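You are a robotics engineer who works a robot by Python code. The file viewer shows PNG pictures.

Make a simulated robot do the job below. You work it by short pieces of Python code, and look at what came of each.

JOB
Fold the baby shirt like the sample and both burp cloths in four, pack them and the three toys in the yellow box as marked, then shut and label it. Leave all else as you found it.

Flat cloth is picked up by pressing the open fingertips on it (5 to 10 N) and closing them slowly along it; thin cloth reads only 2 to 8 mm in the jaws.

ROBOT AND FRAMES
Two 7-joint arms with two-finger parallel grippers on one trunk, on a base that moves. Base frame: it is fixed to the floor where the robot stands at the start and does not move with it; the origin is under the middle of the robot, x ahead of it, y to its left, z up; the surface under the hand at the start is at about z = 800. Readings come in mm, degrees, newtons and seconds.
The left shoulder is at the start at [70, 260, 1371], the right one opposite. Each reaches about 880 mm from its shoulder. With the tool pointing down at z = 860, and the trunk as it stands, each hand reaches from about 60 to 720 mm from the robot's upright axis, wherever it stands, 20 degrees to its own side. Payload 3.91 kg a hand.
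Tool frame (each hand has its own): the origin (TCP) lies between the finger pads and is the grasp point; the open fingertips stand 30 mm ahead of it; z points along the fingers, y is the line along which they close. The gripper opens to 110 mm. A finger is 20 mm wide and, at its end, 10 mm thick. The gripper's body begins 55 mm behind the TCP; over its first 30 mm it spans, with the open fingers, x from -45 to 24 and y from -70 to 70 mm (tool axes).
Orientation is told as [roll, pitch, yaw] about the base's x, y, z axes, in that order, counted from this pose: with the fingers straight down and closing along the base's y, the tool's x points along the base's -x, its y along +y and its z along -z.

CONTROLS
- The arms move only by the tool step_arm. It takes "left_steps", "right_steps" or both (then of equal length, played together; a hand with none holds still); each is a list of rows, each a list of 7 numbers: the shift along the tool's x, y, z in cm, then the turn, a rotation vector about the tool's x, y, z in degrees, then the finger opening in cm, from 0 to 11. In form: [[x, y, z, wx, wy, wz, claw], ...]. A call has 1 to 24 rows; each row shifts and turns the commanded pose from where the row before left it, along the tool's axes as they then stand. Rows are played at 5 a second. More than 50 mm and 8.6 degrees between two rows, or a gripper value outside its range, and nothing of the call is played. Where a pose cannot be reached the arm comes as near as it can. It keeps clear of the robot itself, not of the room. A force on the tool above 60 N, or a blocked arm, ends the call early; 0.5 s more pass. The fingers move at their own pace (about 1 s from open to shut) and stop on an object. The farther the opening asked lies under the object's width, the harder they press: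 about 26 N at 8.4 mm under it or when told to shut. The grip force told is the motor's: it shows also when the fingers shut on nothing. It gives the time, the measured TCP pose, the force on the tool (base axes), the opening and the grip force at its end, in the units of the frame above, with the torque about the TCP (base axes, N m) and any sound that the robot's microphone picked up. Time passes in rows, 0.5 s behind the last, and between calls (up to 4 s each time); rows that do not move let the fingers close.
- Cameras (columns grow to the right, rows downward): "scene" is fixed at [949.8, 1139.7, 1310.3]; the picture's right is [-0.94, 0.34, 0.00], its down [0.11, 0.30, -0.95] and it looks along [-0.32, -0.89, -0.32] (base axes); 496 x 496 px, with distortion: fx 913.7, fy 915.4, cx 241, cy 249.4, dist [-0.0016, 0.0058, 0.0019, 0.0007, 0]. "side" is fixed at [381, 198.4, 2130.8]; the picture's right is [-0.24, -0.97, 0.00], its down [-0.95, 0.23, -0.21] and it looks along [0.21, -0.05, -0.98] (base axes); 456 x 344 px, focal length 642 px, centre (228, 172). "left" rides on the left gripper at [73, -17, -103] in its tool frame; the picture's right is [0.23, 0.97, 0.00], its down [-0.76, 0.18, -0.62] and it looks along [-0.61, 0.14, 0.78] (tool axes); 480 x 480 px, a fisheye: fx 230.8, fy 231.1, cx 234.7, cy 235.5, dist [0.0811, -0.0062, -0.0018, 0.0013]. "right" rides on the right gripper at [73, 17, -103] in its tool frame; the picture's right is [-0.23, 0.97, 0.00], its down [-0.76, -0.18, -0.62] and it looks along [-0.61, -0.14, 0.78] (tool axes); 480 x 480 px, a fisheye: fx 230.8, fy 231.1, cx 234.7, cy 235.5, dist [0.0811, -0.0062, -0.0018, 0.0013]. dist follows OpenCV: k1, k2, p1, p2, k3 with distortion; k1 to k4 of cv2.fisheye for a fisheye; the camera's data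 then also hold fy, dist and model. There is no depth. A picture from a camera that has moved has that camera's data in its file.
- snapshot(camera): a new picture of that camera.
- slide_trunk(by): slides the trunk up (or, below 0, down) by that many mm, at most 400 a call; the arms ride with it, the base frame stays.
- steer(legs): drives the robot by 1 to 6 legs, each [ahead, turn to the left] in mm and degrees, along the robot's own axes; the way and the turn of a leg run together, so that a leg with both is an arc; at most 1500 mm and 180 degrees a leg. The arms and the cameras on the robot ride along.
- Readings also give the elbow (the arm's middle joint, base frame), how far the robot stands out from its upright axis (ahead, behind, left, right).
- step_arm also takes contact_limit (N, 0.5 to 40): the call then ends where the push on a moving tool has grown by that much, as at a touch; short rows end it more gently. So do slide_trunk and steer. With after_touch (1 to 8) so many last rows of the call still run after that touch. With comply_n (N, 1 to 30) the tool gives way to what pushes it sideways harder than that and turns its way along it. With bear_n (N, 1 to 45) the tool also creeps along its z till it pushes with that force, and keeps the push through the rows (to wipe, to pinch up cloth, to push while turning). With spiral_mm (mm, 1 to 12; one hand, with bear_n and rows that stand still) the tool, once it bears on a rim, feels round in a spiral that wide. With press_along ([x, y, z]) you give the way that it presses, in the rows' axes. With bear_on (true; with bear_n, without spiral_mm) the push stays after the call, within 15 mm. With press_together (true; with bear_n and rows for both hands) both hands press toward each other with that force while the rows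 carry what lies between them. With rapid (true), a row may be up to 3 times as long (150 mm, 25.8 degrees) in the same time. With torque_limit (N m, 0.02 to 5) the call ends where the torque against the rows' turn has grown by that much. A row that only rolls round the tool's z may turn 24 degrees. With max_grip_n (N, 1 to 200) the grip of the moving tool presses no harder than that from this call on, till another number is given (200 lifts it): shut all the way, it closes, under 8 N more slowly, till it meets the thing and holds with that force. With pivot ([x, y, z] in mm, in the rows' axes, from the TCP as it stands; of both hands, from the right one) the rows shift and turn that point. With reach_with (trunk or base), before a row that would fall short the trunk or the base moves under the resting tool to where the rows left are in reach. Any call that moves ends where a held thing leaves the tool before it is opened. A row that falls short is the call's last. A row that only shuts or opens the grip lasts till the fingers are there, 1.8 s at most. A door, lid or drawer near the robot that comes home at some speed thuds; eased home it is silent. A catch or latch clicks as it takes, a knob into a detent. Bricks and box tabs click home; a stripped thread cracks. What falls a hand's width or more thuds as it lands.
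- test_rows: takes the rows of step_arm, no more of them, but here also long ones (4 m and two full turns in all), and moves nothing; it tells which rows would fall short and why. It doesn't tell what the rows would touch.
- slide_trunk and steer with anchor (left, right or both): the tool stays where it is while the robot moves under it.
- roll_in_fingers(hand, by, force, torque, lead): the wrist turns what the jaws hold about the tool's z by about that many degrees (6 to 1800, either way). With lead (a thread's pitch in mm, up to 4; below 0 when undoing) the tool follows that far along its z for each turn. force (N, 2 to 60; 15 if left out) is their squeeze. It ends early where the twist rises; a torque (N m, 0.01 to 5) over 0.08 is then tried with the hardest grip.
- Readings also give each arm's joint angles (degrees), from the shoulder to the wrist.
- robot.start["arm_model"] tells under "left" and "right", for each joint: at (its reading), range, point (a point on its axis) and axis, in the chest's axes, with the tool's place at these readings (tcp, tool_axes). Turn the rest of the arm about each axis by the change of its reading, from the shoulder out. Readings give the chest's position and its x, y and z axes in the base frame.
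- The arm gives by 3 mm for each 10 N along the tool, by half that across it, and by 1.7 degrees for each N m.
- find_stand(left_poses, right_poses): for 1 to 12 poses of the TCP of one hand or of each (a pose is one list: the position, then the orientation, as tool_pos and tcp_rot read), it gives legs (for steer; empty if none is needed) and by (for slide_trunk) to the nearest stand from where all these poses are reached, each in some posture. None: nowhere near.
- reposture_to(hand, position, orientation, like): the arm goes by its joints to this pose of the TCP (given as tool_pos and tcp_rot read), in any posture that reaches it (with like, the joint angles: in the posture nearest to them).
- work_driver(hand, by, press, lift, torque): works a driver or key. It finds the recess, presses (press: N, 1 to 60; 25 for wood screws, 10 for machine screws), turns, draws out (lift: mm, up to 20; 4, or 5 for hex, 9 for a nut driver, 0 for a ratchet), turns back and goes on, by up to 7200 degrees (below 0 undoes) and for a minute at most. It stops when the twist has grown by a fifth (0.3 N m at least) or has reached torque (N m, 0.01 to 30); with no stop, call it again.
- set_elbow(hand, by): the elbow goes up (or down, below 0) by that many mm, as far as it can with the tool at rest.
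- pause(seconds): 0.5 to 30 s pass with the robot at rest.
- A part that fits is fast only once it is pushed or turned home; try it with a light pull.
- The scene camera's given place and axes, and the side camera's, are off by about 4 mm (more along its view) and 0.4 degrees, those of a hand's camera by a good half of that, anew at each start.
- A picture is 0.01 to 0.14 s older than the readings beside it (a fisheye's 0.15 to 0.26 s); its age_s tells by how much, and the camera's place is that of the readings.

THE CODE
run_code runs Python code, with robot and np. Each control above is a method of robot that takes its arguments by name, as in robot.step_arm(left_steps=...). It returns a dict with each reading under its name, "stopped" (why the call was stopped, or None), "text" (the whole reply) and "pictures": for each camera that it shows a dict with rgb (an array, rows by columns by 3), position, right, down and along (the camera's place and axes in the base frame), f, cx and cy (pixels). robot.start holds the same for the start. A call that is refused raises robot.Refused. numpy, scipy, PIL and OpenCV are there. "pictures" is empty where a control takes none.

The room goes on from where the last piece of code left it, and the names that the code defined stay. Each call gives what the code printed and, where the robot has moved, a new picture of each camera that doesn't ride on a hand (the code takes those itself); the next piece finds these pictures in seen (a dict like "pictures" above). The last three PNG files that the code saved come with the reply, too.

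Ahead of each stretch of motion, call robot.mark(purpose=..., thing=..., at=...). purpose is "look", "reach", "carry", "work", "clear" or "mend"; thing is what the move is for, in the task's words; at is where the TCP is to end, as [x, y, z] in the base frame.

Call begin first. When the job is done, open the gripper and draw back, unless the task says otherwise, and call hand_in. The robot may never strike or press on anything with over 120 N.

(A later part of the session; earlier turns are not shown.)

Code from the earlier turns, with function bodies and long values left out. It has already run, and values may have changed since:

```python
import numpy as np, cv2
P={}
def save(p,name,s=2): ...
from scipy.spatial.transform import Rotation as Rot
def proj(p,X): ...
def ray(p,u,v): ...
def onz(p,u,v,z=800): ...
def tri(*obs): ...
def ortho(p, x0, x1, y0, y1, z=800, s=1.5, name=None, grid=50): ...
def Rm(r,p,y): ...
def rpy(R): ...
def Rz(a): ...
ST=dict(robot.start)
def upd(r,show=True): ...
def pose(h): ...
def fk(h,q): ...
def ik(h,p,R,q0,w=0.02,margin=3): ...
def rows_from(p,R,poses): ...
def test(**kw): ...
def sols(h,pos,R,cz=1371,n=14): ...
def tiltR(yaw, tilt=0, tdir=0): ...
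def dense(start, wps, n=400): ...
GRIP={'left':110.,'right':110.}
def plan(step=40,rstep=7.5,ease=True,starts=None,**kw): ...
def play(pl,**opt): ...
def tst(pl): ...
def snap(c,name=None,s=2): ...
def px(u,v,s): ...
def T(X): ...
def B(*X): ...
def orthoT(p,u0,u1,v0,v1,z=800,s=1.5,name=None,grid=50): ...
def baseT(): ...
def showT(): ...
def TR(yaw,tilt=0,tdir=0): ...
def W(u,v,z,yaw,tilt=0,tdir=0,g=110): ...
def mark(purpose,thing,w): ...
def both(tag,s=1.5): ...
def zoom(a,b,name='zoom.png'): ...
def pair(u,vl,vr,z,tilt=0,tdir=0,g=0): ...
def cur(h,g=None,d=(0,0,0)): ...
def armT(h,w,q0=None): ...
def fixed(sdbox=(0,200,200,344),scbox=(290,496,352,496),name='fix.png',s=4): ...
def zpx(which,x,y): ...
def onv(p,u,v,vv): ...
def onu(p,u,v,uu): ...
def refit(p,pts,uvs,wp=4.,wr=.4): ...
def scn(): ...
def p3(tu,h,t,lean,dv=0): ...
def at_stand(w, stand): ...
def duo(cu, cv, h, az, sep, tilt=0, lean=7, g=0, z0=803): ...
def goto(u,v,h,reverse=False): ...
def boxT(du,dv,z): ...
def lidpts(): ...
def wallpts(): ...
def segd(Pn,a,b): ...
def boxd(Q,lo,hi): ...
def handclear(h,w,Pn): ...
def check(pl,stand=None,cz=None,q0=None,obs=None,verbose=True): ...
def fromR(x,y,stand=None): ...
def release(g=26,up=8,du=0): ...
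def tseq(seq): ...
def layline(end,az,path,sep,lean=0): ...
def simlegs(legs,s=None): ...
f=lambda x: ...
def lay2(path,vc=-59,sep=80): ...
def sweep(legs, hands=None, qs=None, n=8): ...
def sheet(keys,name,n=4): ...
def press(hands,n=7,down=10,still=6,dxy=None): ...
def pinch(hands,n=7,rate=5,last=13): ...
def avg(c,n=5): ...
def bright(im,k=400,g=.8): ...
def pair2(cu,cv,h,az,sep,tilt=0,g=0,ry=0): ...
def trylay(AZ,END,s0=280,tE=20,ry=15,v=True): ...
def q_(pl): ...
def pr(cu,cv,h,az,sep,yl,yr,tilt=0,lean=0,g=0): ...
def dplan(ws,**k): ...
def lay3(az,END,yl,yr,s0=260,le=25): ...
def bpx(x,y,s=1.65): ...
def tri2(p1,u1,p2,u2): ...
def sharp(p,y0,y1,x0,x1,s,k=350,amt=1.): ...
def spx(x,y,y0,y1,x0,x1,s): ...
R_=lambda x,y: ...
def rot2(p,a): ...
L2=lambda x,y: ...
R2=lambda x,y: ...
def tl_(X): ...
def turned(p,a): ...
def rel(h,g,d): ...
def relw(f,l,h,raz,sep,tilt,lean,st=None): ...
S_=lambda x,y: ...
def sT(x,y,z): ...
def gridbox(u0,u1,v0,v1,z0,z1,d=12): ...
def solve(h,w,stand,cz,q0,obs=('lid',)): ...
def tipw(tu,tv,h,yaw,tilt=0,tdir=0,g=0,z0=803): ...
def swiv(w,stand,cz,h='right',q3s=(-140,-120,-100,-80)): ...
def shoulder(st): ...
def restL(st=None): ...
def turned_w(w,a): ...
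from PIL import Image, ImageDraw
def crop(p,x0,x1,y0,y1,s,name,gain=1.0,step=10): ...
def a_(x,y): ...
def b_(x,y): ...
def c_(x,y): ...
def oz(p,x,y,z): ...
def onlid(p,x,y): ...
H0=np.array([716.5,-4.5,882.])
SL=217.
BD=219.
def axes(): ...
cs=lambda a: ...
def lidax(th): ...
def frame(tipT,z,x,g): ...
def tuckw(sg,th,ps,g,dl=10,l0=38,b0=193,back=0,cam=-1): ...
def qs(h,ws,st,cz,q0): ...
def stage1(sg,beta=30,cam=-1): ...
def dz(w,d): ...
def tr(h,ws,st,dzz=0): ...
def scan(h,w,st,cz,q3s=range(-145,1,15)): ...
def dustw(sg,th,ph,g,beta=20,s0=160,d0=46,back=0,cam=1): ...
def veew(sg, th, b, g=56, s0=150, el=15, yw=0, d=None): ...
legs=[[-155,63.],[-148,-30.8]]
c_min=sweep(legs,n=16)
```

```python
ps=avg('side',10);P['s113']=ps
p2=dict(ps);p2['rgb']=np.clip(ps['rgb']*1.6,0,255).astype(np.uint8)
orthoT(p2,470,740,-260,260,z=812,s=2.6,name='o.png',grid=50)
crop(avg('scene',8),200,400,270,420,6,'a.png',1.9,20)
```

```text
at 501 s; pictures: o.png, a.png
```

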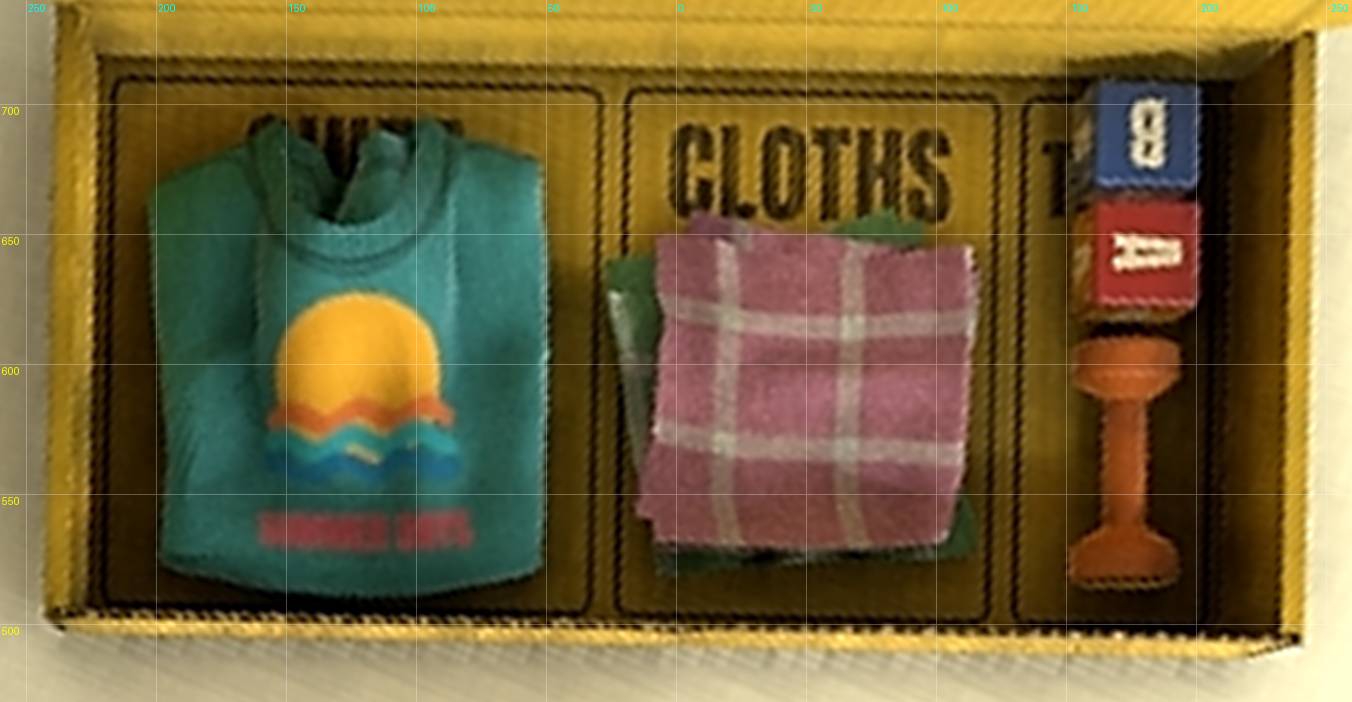

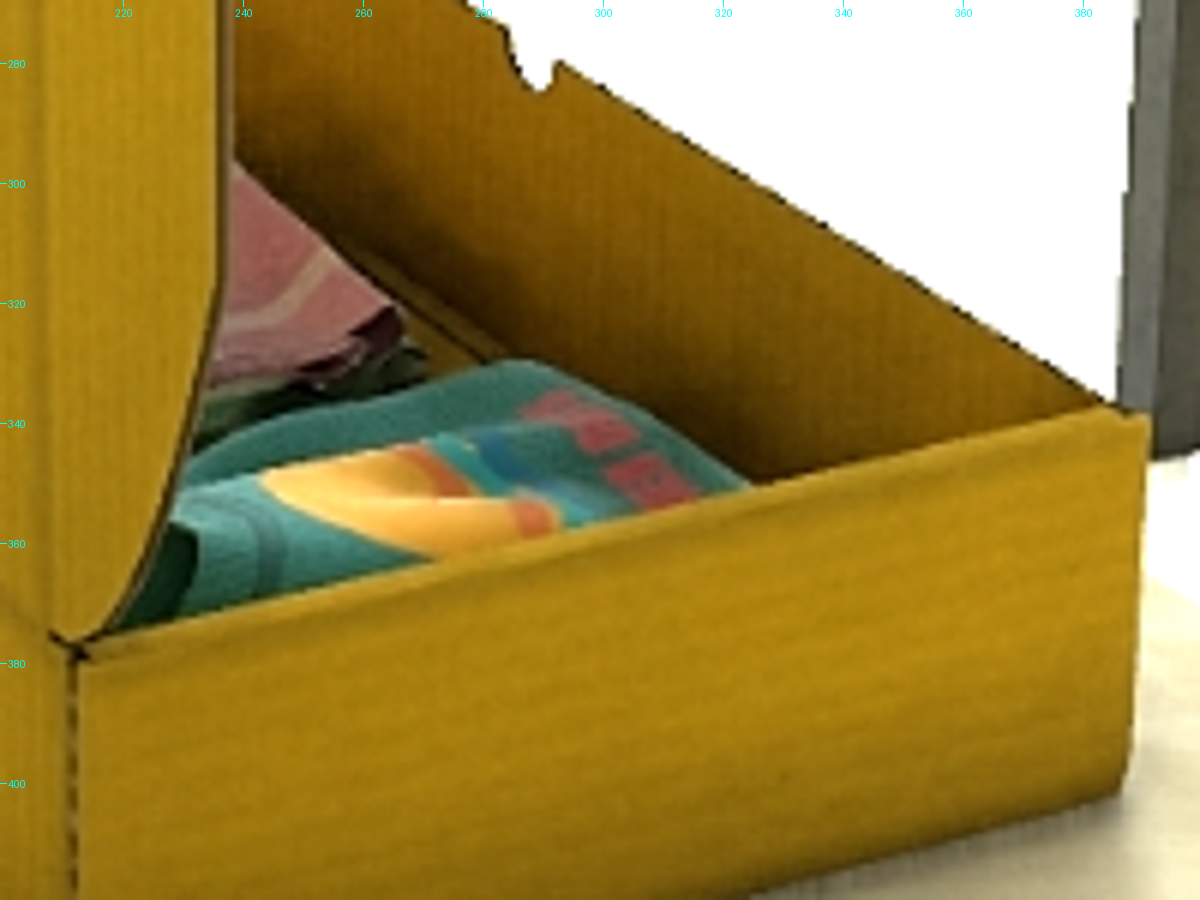

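```python
preL=dustw(1,90,0,34,d0=96,s0=180);preR=dustw(-1,90,0,34,d0=96,s0=180)
wl=[tipw(400,520,215,-45,5,-45,26),tipw(600,385,252,-78,15,-78,32),preL]
wr=[tipw(470,-190,195,55,14,55,44),tipw(610,-325,248,80,18,80,36),preR]
pl=plan(left=wl,right=wr);print(len(pl['left']),q_(pl));check(pl)
full={h:pl[h][1::3]+[dustw(sg,90,p,3) for p in (0,25,50,75,95,105,112)] for h,sg in(('left',1),('right',-1))}
print(q_(full))
```

```text
18 every row is in reach
left err 0 {'lid': (24, 'fing', 17), 'walls': (202, 'fing', 17), 'disp': (493, 'fing', 17)} q [93, 24, -120, 40, -63, 42, 25] elbow [ 478.  392. 1391.]
right err 0 {'lid': (24, 'fing', 17), 'walls': (82, 'fing', 0), 'disp': (202, 'fing', 17)} q [94, 21, -130, 39, -56, 50, 30] elbow [ 451. -369. 1394.]
every row is in reach
at 501 s; pictures: scene, side
```

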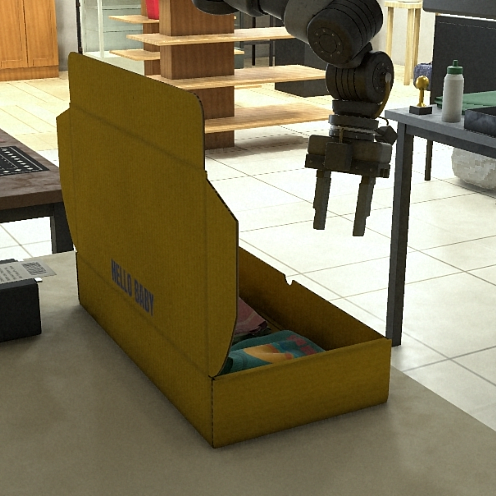

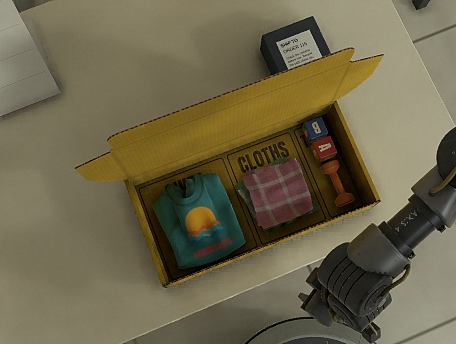

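```python
mark('reach','side flaps of the yellow box lid',dustw(-1,90,0,30))
r=play(pl);showT()
def boxmodel(th=90,phl=0,phr=0,ps=0):
    A,Bv,Z=axes();es,en=lidax(th);L=[]
    L.append([H0+b*Bv+s*es for b,s in((-BD,0),(BD,0),(BD,SL),(-BD,SL),(-BD,0))])
    for sg,ph in((1,phl),(-1,phr)):
        c,s_=cs(ph);ed=c*sg*Bv+s_*en
        L.append([H0+sg*BD*Bv+s*es+d*ed for d,s in((0,0),(14,4),(26,13),(40,30),(55,56),(67,89),(67,186),(0,210))])
    c,s_=cs(ps);et=c*es+s_*en
    L.append([H0+SL*es+b*Bv+l*et for b,l in((216,0),(216,52),(210,66),(196,72),(-196,72),(-210,66),(-216,52),(-216,0))])
    L.append([H0+a*A+b*Bv+z*Z for a,b,z in((-2,230,-2),(224,230,-2),(224,-230,-2),(-2,-230,-2))])
    L.append([H0+a*A+b*Bv+z*Z for a,b,z in((-2,230,-2),(-2,230,-81),(224,230,-81),(224,230,-2))])
    L.append([H0+a*A+b*Bv+z*Z for a,b,z in((-2,-230,-2),(-2,-230,-81),(224,-230,-81),(224,-230,-2))])
    return L
def overlay(p,L,s=2,gain=1.3,box=None):
    x0,x1,y0,y1=box or (0,p['rgb'].shape[1],0,p['rgb'].shape[0])
    im=Image.fromarray(np.clip(p['rgb'][y0:y1,x0:x1]*gain,0,255).astype(np.uint8)).resize((int((x1-x0)*s),int((y1-y0)*s)),Image.BICUBIC);d=ImageDraw.Draw(im)
    for ln in L:
        for a,b in zip(ln[:-1],ln[1:]):
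            n=max(2,int(np.linalg.norm(b-a)/5));X=np.array([B(*(a+(b-a)*t)) for t in np.linspace(0,1,n)]);U=(proj(p,X)-[x0,y0]+.5)*s
            for x,y in U:
                if x>-100: d.ellipse([x-1,y-1,x+1,y+1],fill=(255,0,255))
    return im
for h in('left','right'):
    p=avg(h,3);P[h[0]+'114']=p;overlay(p,boxmodel()).save(h+'.png')
```

```text
t 504.9 stopped: None base [31.2, 27.5, 6.3] chest [32.2, 30.2, 1388.0]
  left [668.0, 426.3, 1091.2] [0.2, -19.8, -82.9] F [0.6, 0.2, -0.7] gap 33.7 0.0 q [92, 24, -114, 38, -69, 38, 21] el [414.0, 462.0, 1385.0]
  right [748.8, -219.2, 1089.8] [0.0, -20.0, 97.1] F [-0.4, -1.1, 0.4] gap 35.4 0.0 q [93, 21, -126, 36, -61, 48, 24] el [503.0, -290.0, 1388.0]
  > left joints allow a turn about the tool's z of: [220.0, -170.0]
  > right joints allow a turn about the tool's z of: [160.0, -220.0]
baseT [35.  22.5 -2.4] chest z 1388.0
  T left [ 724.8  320.4 1091.2] [  0.2 -19.8 -91.6] elbow [ 479.  394. 1385.]
  T right [ 707.  -329.9 1089.8] [  0.  -20.   88.4] elbow [ 453. -363. 1388.]
at 505 s; pictures: scene, side, left.png, right.png
```

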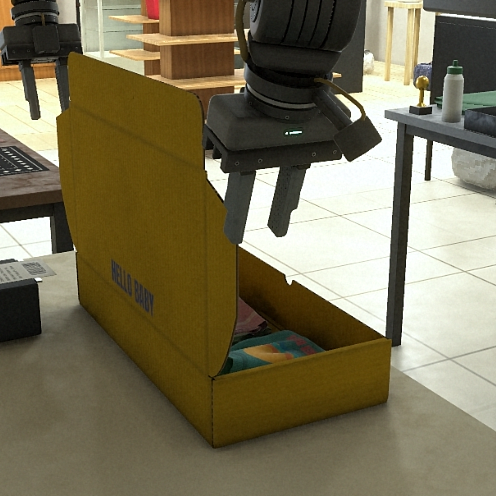

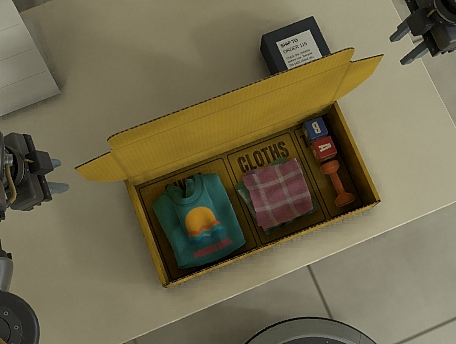

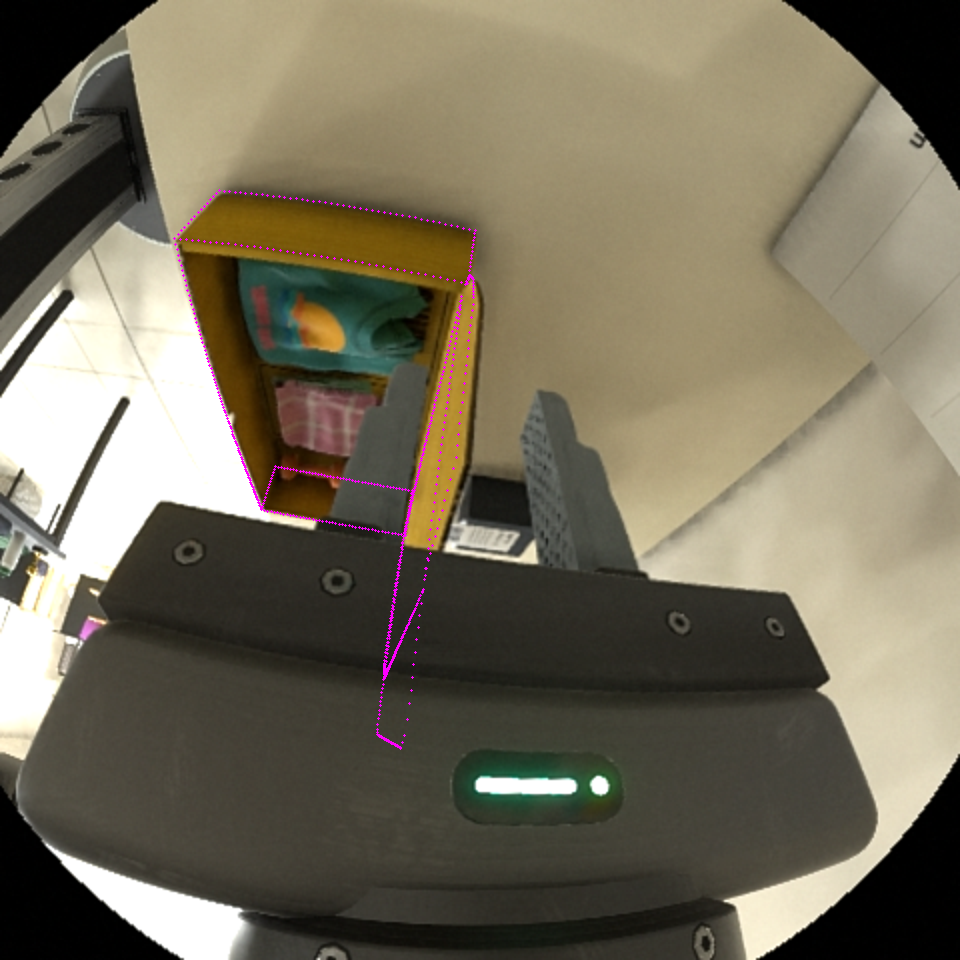

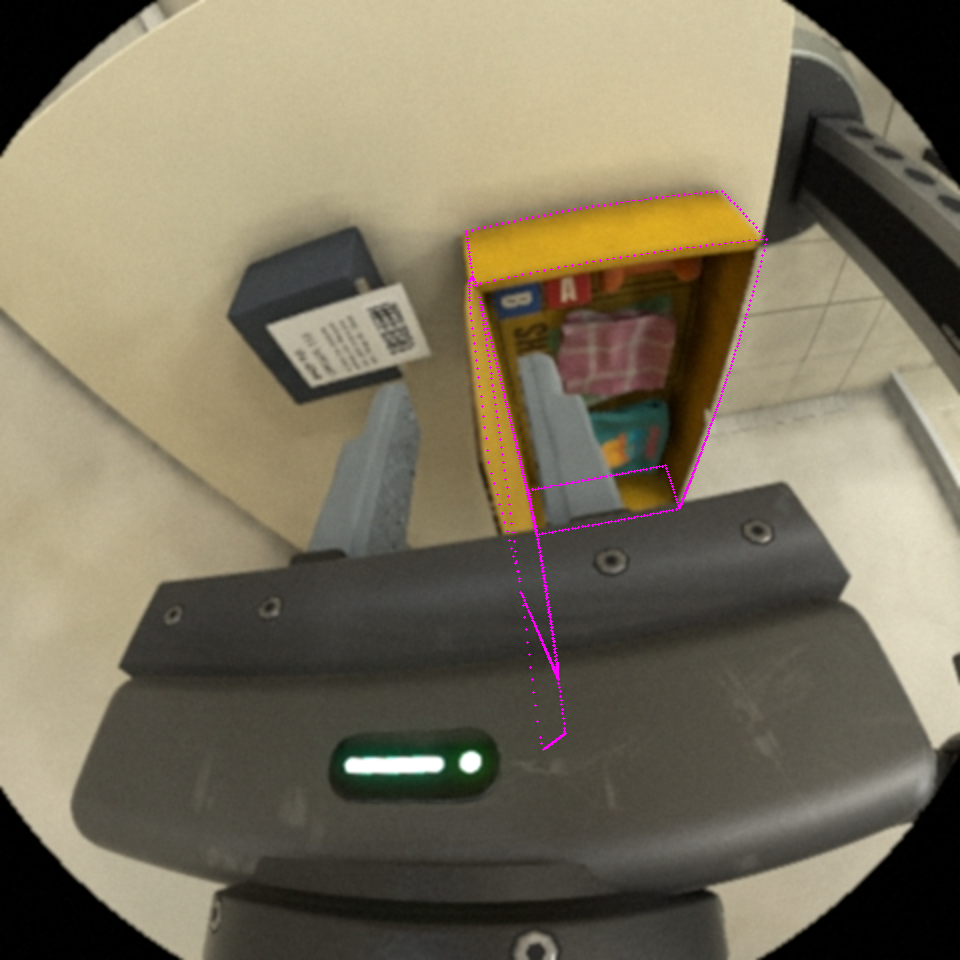

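```python
a=overlay(P['l114'],boxmodel(),s=6,gain=1.2,box=(190,260,105,280));b=overlay(P['r114'],boxmodel(),s=6,gain=1.0,box=(215,285,105,280))
Image.fromarray(np.hstack([np.array(a),np.array(b)])).save('a.png')
a=overlay(P['l114'],boxmodel(),s=8,gain=1.2,box=(80,130,85,150));b=overlay(P['r114'],boxmodel(),s=8,gain=1.0,box=(345,395,85,150))
Image.fromarray(np.hstack([np.array(a),np.array(b)])).save('b.png')
def bf(X): 
    A,Bv,Z=axes();d=np.array(X)-H0;return np.array([d@A,d@Bv,d@Z])
def onb(p,x,y,b):
    d=T(ray(p,x,y));o=T(p['position']);Bv=axes()[1];return bf(o+d*(b-(o-H0)@Bv)/(d@Bv)).round(1)
print(bf(T(P['l114']['position'])),bf(T(P['r114']['position'])))
print([ST[h+'_torque'] for h in('left','right')])
```

```text
[ 18.59635414 427.84915552 281.1       ] [  17.18004043 -429.70165584  279.2       ]
[[-0.04, 0.08, -0.03], [0.11, -0.04, -0.03]]
at 505 s; pictures: a.png, b.png
```

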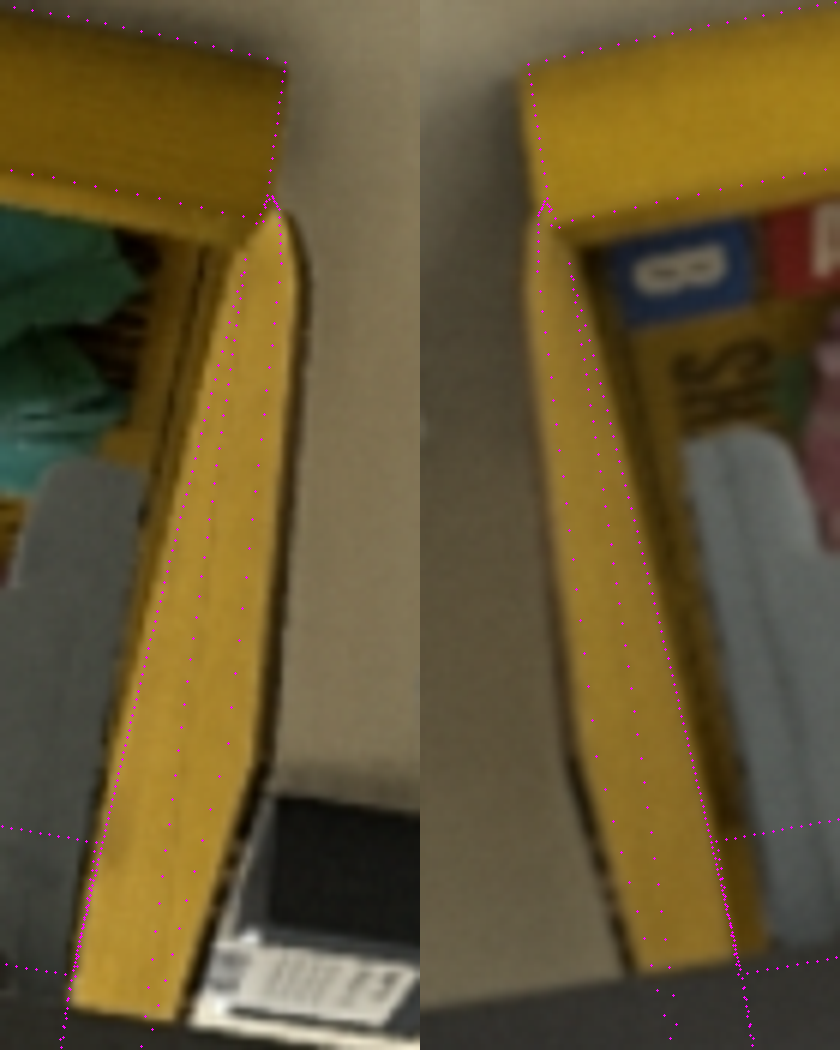

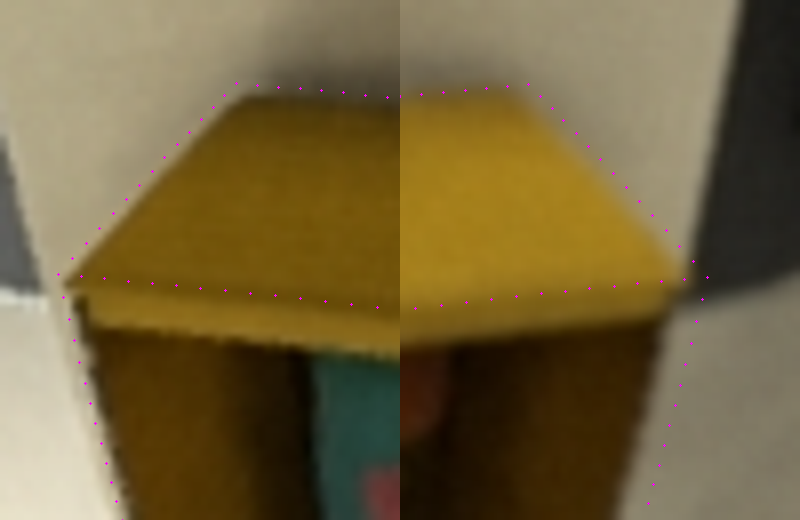

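```python
H0=np.array([719.,-4.5,882.]);BY=-1.7
pl=plan(step=25,left=[dustw(1,90,0,24)],right=[dustw(-1,90,0,24)])
mark('reach','side flaps of the yellow box lid',dustw(-1,90,0,30))
r=play(pl)
def ft(): return {h:(np.round(bf(H0+T(ST[h+'_force'])),1).tolist(),np.round(bf(H0+T(ST[h+'_torque'])),3).tolist()) for h in('left','right')}
print(ft())
r=robot.step_arm(left_steps=[[0,0,0,0,0,0,0]],right_steps=[[0,0,0,0,0,0,0]],max_grip_n=8);GRIP['left']=GRIP['right']=0;upd(r,True)
print(ft());F0=ft()
both('115')
```

```text
t 506.2 stopped: None base [31.2, 27.5, 6.3] chest [32.0, 29.9, 1388.0]
  left [677.8, 376.8, 1070.4] [0.0, -20.0, -82.8] F [0.1, 0.2, -0.1] gap 25.5 0.1 q [89, 20, -110, 39, -67, 33, 26] el [423.0, 439.0, 1370.0]
  right [744.8, -169.3, 1070.6] [0.0, -20.0, 97.1] F [-0.2, -0.9, 0.2] gap 25.3 0.1 q [90, 18, -120, 38, -61, 41, 28] el [506.0, -273.0, 1376.0]
  > left joints allow a turn about the tool's z of: [230.0, -170.0]
  > right joints allow a turn about the tool's z of: [160.0, -230.0]
{'left': ([-0.1, 0.2, -0.1], [0.026, 0.033, -0.01]), 'right': ([0.3, -0.9, 0.2], [-0.107, -0.033, -0.03])}
t 507.9 stopped: None base [31.2, 27.5, 6.3] chest [31.5, 30.0, 1388.0]
  left [677.3, 377.0, 1071.0] [-0.1, -20.1, -82.9] F [0.3, -0.5, 0.3] gap 2.6 20.9 q [89, 20, -111, 38, -67, 34, 25] el [424.0, 437.0, 1370.0]
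  right [744.3, -168.8, 1070.8] [0.2, -20.0, 97.1] F [-1.2, -0.1, 1.6] gap 2.6 23.4 q [90, 18, -120, 37, -61, 42, 28] el [506.0, -271.0, 1376.0]
  > left joints allow a turn about the tool's z of: [230.0, -170.0]
  > right joints allow a turn about the tool's z of: [160.0, -230.0]
{'left': ([-0.2, -0.5, 0.3], [0.036, 0.115, -0.02]), 'right': ([1.2, 0.0, 1.6], [-0.046, 0.045, 0.01])}
at 508 s; pictures: scene, side, both.png
```

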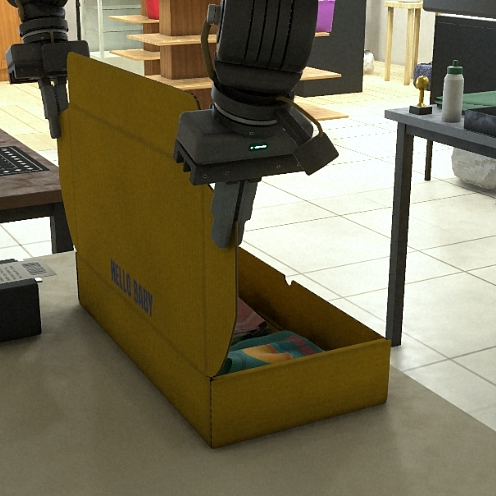

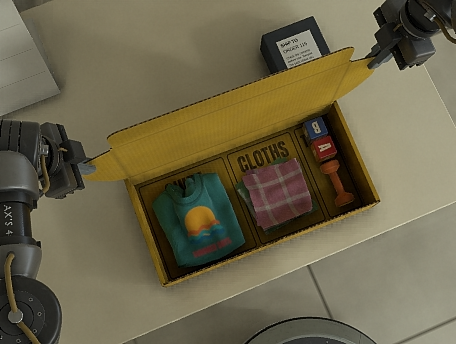

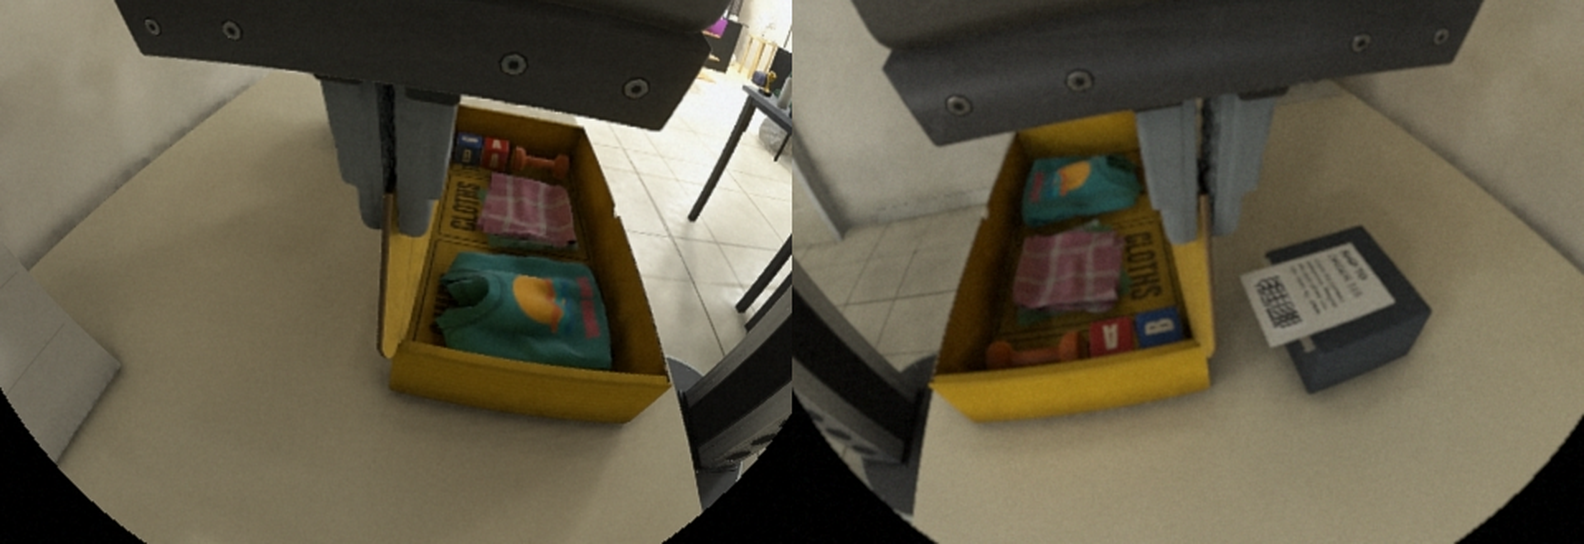

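```python
def arc(ph0,ph1,n,g=0,th=90): return {h:[dustw(sg,th,p,g) for p in np.linspace(ph0,ph1,n+1)[1:]] for h,sg in(('left',1),('right',-1))}
pl=arc(0,112,18);t=q_(pl);print(t)
if 'every row' in t:
    mark('work','side flaps of the yellow box lid',dustw(-1,90,112,0))
    r=play({h:w[:9] for h,w in pl.items()});print(ft())
    mx=max(np.linalg.norm(ST[h+'_force']) for h in pl)
    if not r['stopped'] and mx<15:
        r=play({h:w[9:] for h,w in pl.items()});print(ft())
both('116')
```

```text
every row is in reach
t 510.2 stopped: None base [31.2, 27.5, 6.3] chest [31.4, 30.0, 1387.7]
  left [634.5, 347.9, 1071.0] [-0.2, -20.2, -27.3] F [-1.0, 0.3, 2.8] gap 3.3 9.6 q [80, 36, -86, 84, -67, -11, 100] el [367.0, 530.0, 1336.0]
  right [695.4, -150.4, 1070.8] [0.0, -20.2, 41.1] F [-0.3, -0.3, 0.5] gap 3.5 8.5 q [84, 36, -92, 83, -63, -8, 99] el [471.0, -383.0, 1351.0]
  > left joints allow a turn about the tool's z of: [290.0, -80.0]
  > right joints allow a turn about the tool's z of: [80.0, -290.0]
{'left': ([1.0, 0.4, 2.8], [-0.016, 0.048, -0.19]), 'right': ([0.3, -0.3, 0.5], [-0.116, 0.046, 0.2])}
t 512.5 stopped: None base [31.2, 27.5, 6.3] chest [30.9, 30.1, 1386.2]
  left [635.5, 293.2, 1070.8] [-0.1, -20.0, 28.8] F [0.8, -1.4, 4.6] gap 2.9 9.0 q [84, 20, -93, 81, -82, -24, 172] el [422.0, 438.0, 1350.0]
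  right [683.2, -97.5, 1070.8] [0.4, -20.1, -15.4] F [-2.3, 2.2, 1.9] gap 4.2 9.7 q [87, 21, -98, 82, -77, -21, 172] el [504.0, -285.0, 1365.0]
  > left joints allow a turn about the tool's z of: [360.0, 0.0]
  > right joints allow a turn about the tool's z of: [0.0, -360.0]
{'left': ([-0.6, -1.5, 4.6], [0.051, 0.077, -0.21]), 'right': ([2.0, 2.5, 1.9], [-0.159, -0.181, 0.25])}
at 512 s; pictures: scene, side, both.png
```

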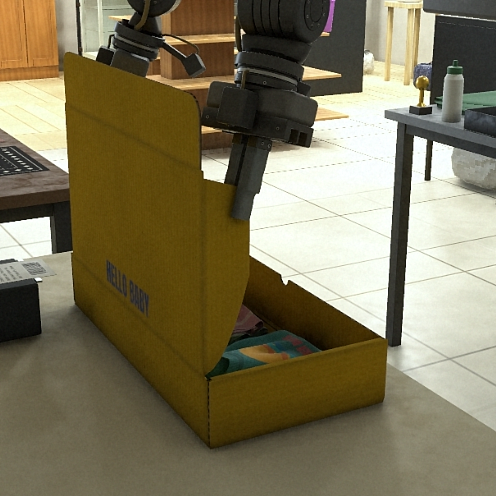

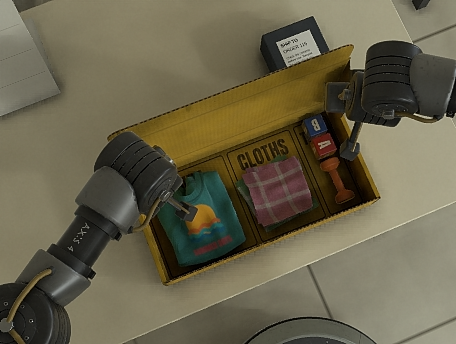

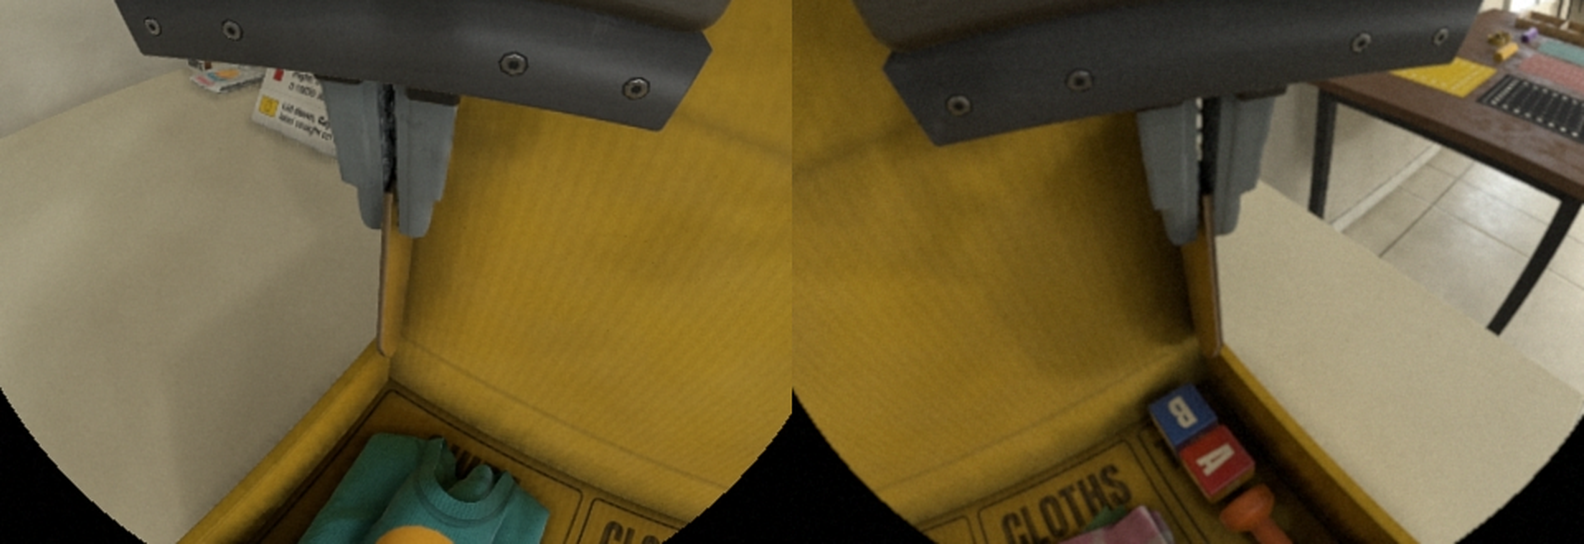

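```python
mark('work','side flaps of the yellow box lid',dustw(-1,90,95,0))
r=play(arc(112,95,3));print(ft())
a=avg('left',3);b=avg('right',3);P['l117']=a;P['r117']=b
overlay(a,boxmodel(90,95,95)).save('left.png');overlay(b,boxmodel(90,95,95)).save('right.png')
sq=scn();overlay(sq,boxmodel(90,95,95),gain=1.6).save('sc.png')
```

```text
t 513.6 stopped: None base [31.2, 27.5, 6.3] chest [30.8, 29.6, 1389.4]
  left [629.3, 308.8, 1070.6] [-0.1, -20.1, 12.4] F [-0.5, -2.6, 4.3] gap 3.1 8.9 q [88, 26, -100, 88, -70, -20, 156] el [406.0, 475.0, 1372.0]
  right [681.9, -115.2, 1070.6] [0.1, -20.2, 1.9] F [-1.3, 2.9, 2.0] gap 4.0 9.6 q [87, 27, -99, 87, -70, -20, 152] el [494.0, -326.0, 1368.0]
  > left joints allow a turn about the tool's z of: [340.0, -20.0]
  > right joints allow a turn about the tool's z of: [20.0, -340.0]
{'left': ([0.8, -2.5, 4.3], [0.124, 0.056, -0.27]), 'right': ([0.9, 3.0, 2.0], [-0.273, -0.074, 0.28])}
at 514 s; pictures: scene, side, left.png, right.png, sc.png
```

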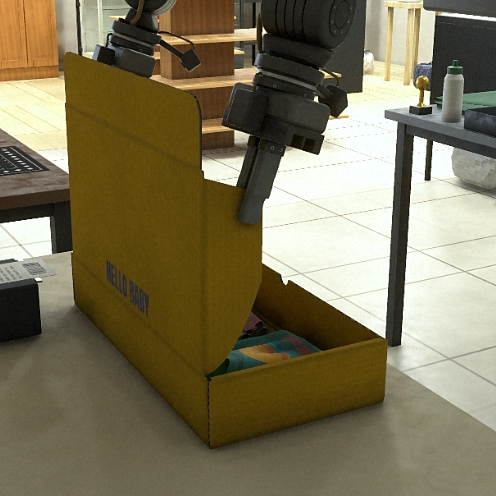

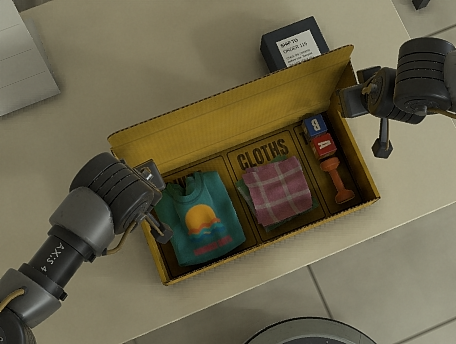

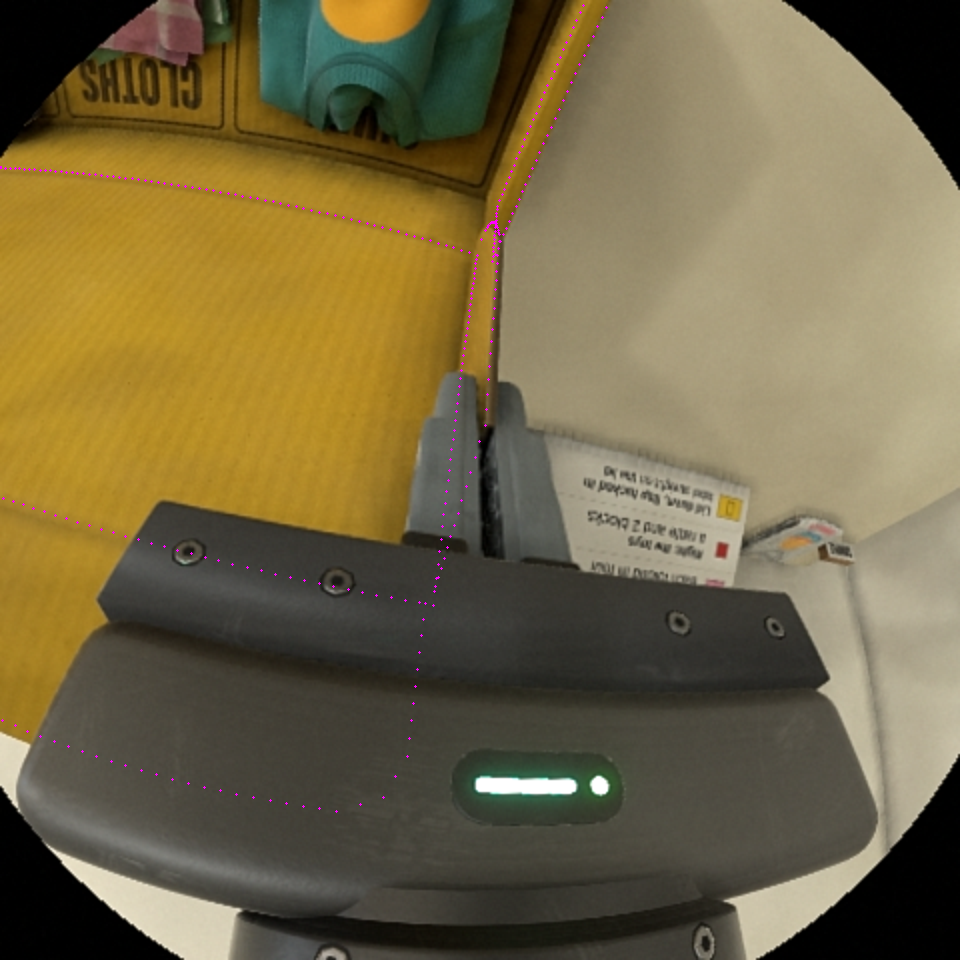

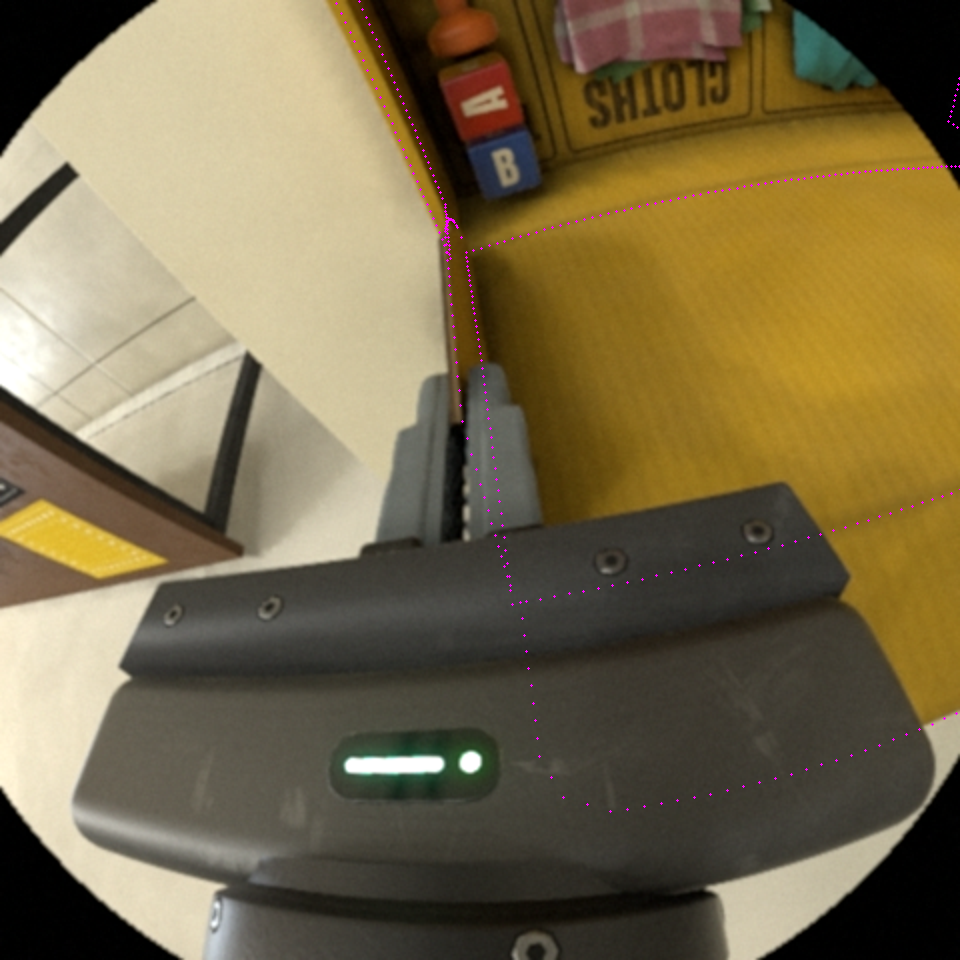

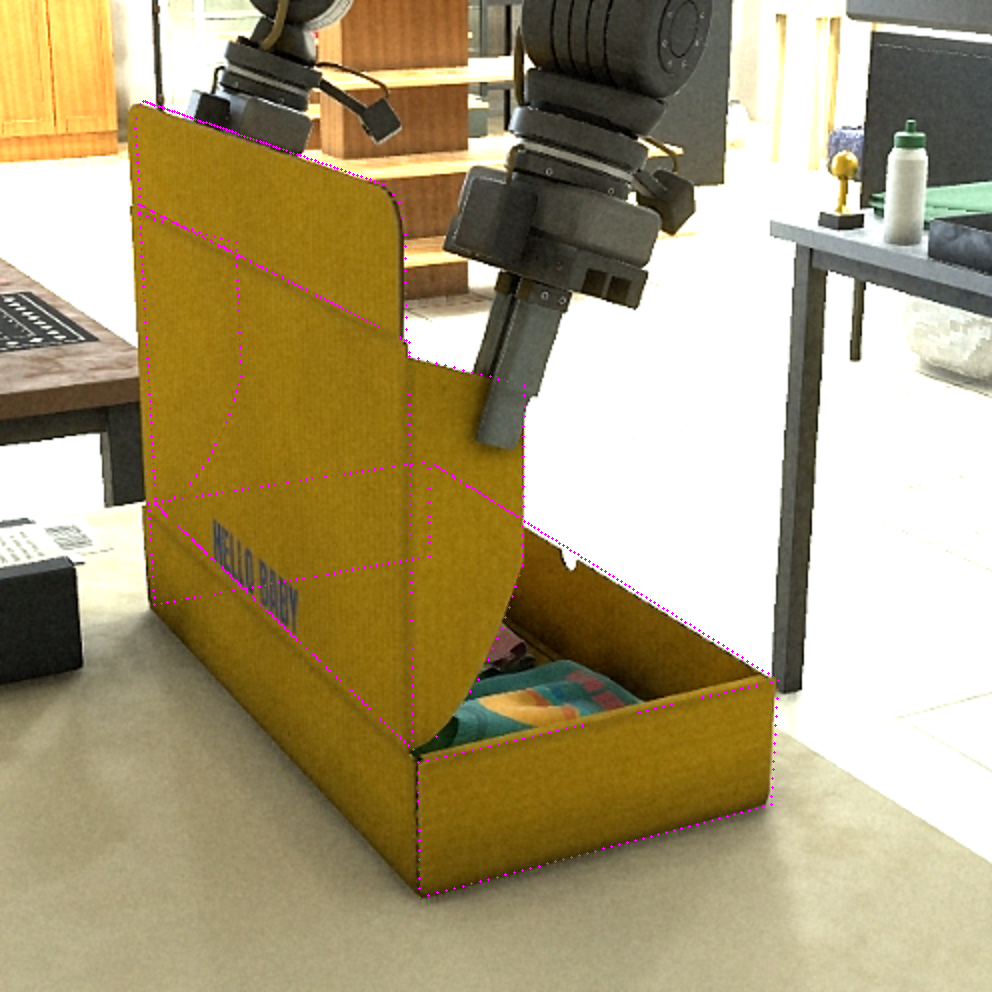

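```python
def dust2(sg,th,ph,g,beta,back=0):
    # same grip spot on the flap, tool leaning by beta
    c20,s20=cs(20);c,s=cs(beta);k=18
    return dustw(sg,th,ph,g,beta,s0=160+k*c20-k*c,d0=46+k*s20-k*s,back=back)
def lower(th1,b1,n,ph1=95,thb=55,th0=90,b0=20,ph0=95):
    out={}
    for h,sg in(('left',1),('right',-1)):
        out[h]=[dust2(sg,t,np.interp(t,[th1,th0],[ph1,ph0]),0,np.interp(t,[thb,th0],[b1,b0])) for t in np.linspace(th0,th1,n+1)[1:]]
    return out
for b1 in(20,12,5):
    for ph in(95,91):
        pl=lower(30,b1,20,ph);print(b1,ph,q_(pl)[:420]);print()
st=baseT()
for t in(60,50,45,40,35,30): print(t,scan('right',dust2(-1,t,93,0,5),st,1389,range(-145,-60,15)))
```

```text
20 95 left hand would fall short: row 15, 16, 17, 18, 19, 20 (row 15: joint 3, 7 at its end (1 is at the shoulder); short by 7.0 mm and 2.0 degrees; another posture of the arm reaches the last pose; with reach_with the robot looks for a place from which the rows are in reach)
right hand would fall short: row 14, 15, 16, 17, 18, 19, 20 (row 14: joint 3, 7 at its end (1 is at the shoulder); short by 11.0 mm and 3.0 degrees; 

20 91 left hand would fall short: row 15, 16, 17, 18, 19, 20 (row 15: joint 3, 7 at its end (1 is at the shoulder); short by 11.0 mm and 3.0 degrees; another posture of the arm reaches the last pose; with reach_with the robot looks for a place from which the rows are in reach)
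right hand would fall short: row 12 (row 12: the arm can't take that pose from this posture; short by 4.0 mm and 1.0 degrees; another posture of the

12 95 left hand would fall short: row 17, 18, 19, 20 (row 17: joint 3, 7 at its end (1 is at the shoulder); short by 11.0 mm and 3.0 degrees; another posture of the arm reaches the last pose; with reach_with the robot looks for a place from which the rows are in reach)
right hand would fall short: row 15 (row 15: joint 3 at its end (1 is at the shoulder); short by 9.0 mm and 3.0 degrees; another posture of the arm reaches 

12 91 left hand would fall short: row 16, 18, 19, 20 (row 16: joint 3, 7 at its end (1 is at the shoulder); short by 10.0 mm and 3.0 degrees; another posture of the arm reaches the last pose; with reach_with the robot looks for a place from which the rows are in reach)
right hand would fall short: row 15 (row 15: joint 3 at its end (1 is at the shoulder); short by 9.0 mm and 3.0 degrees; another posture of the arm reaches 

5 95 left hand would fall short: row 18, 19, 20 (row 18: joint 3, 7 at its end (1 is at the shoulder); short by 11.0 mm and 3.0 degrees; another posture of the arm reaches the last pose; with reach_with the robot looks for a place from which the rows are in reach)

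5 91 left hand would fall short: row 17, 19, 20 (row 17: joint 3, 7 at its end (1 is at the shoulder); short by 8.0 mm and 2.0 degrees; another posture of the arm reaches the last pose; with reach_with the robot looks for a place from which the rows are in reach)

60 [[94, 27, -130, 113, -46, -45, 170], [85, 32, -115, 113, -55, -48, 165], [76, 35, -100, 112, -64, -51, 160], [66, 36, -85, 111, -72, -54, 156], [57, 35, -70, 110, -80, -57, 152]]
50 [[93, 21, -145, 116, -30, -63, 172], [85, 30, -130, 116, -36, -65, 161], [76, 36, -115, 116, -38, -67, 149], [65, 41, -100, 116, -39, -69, 138], [54, 42, -85, 116, -38, -70, 125], [42, 42, -70, 116, -35, -72, 111]]
45 [[87, 24, -145, 116, -15, -72, 156], [75, 36, -130, 116, 3, -73, 121], [62, 42, -115, 116, 16, -72, 96], [49, 43, -100, 116, 24, -71, 77], [37, 43, -85, 116, 28, -70, 62], [26, 39, -70, 116, 31, -69, 48]]
40 [[70, 30, -145, 112, 63, -74, 78], [60, 35, -130, 112, 63, -70, 64], [50, 38, -115, 112, 61, -67, 54], [40, 39, -100, 113, 57, -65, 46], [30, 39, -85, 113, 53, -62, 39], [20, 36, -70, 113, 48, -60, 31]]
35 [[75, 8, -145, 107, -84, -88, -129], [53, 32, -130, 107, 81, -64, 50], [44, 35, -115, 108, 74, -60, 44], [35, 37, -100, 109, 67, -56, 38], [25, 37, -85, 109, 60, -53, 33], [16, 34, -70, 110, 53, -50, 27]]
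30 [[72, 11, -145, 104, -69, -95, -145], [40, 33, -115, 102, 79, -53, 42], [31, 35, -100, 103, 72, -48, 37], [22, 35, -85, 104, 64, -44, 32], [13, 33, -70, 105, 56, -41, 27]]
at 514 s; pictures: scene, side
```

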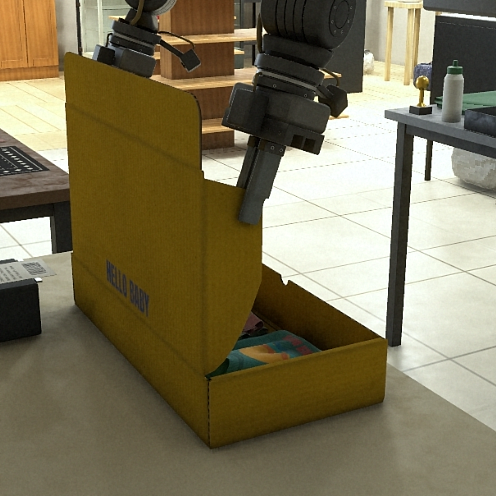

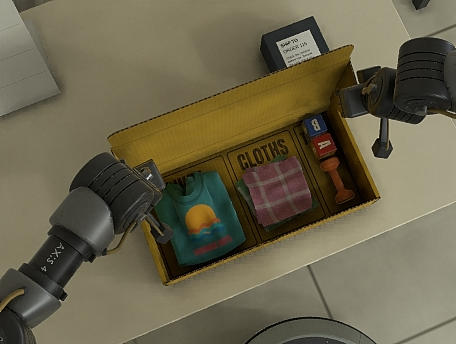

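```python
Hg,BYg=H0.copy(),BY
Hn,BYn=np.array([721.5,-4.5,882.]),-1.4
def lidrot(w,dth):
    # turn a pose about the lid's hinge, dth>0 closes
    ax=B(*(Rz(BYn)@np.array([0,1.,0])));Q=Rot.from_rotvec(-ax*np.radians(dth)).as_matrix();o=B(*Hn)
    return (Q@(w[0]-o)+o,Q@w[1],w[2])
def hold(sg,th,ph=95,g=0,back=0):
    global H0,BY
    k=(H0,BY);H0,BY=Hg,BYg
    w=lidrot(dust2(sg,90,ph,g,np.interp(th,[55,90],[5,20]),back=back),90-th);H0,BY=k;return w
def lowerpl(ths,ph=95): return {h:[hold(sg,t,ph) for t in ths] for h,sg in(('left',1),('right',-1))}
ths=[88,85,81,77,73,69,65,61,58,55,52,50,48,46,44,42,40,38]
pl=lowerpl(ths);print(q_(pl));print(T(pl['left'][-1][0]).round())
mark('work','lid of the yellow box',pl['right'][-2])
r=play({h:w[:8] for h,w in pl.items()});print(ft())
H0,BY=Hn.copy(),BYn
a=avg('left',3);b=avg('right',3);P['l118']=a;P['r118']=b
overlay(a,boxmodel(61,95,95)).save('left.png');overlay(b,boxmodel(61,95,95)).save('right.png')
sq=scn();overlay(sq,boxmodel(61,95,95),gain=1.6).save('sc.png')
```

```text
every row is in reach
[544. 214. 955.]
t 515.7 stopped: None base [31.2, 27.5, 6.3] chest [30.9, 29.8, 1387.0]
  left [547.7, 300.6, 1021.9] [-2.7, -36.6, 12.9] F [-1.1, -1.8, 4.9] gap 3.7 8.9 q [80, 32, -106, 113, -65, -52, 170] el [379.0, 510.0, 1321.0]
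  right [600.8, -126.3, 1020.5] [2.9, -36.4, 1.0] F [-1.4, 2.0, 4.3] gap 4.0 9.1 q [79, 35, -104, 113, -62, -52, 164] el [469.0, -377.0, 1315.0]
  > left joints allow a turn about the tool's z of: [350.0, 0.0]
  > right joints allow a turn about the tool's z of: [10.0, -350.0]
{'left': ([1.3, -1.7, 4.9], [0.053, -0.104, -0.25]), 'right': ([1.1, 2.2, 4.3], [-0.067, -0.19, 0.25])}
at 516 s; pictures: scene, side, left.png, right.png, sc.png
```

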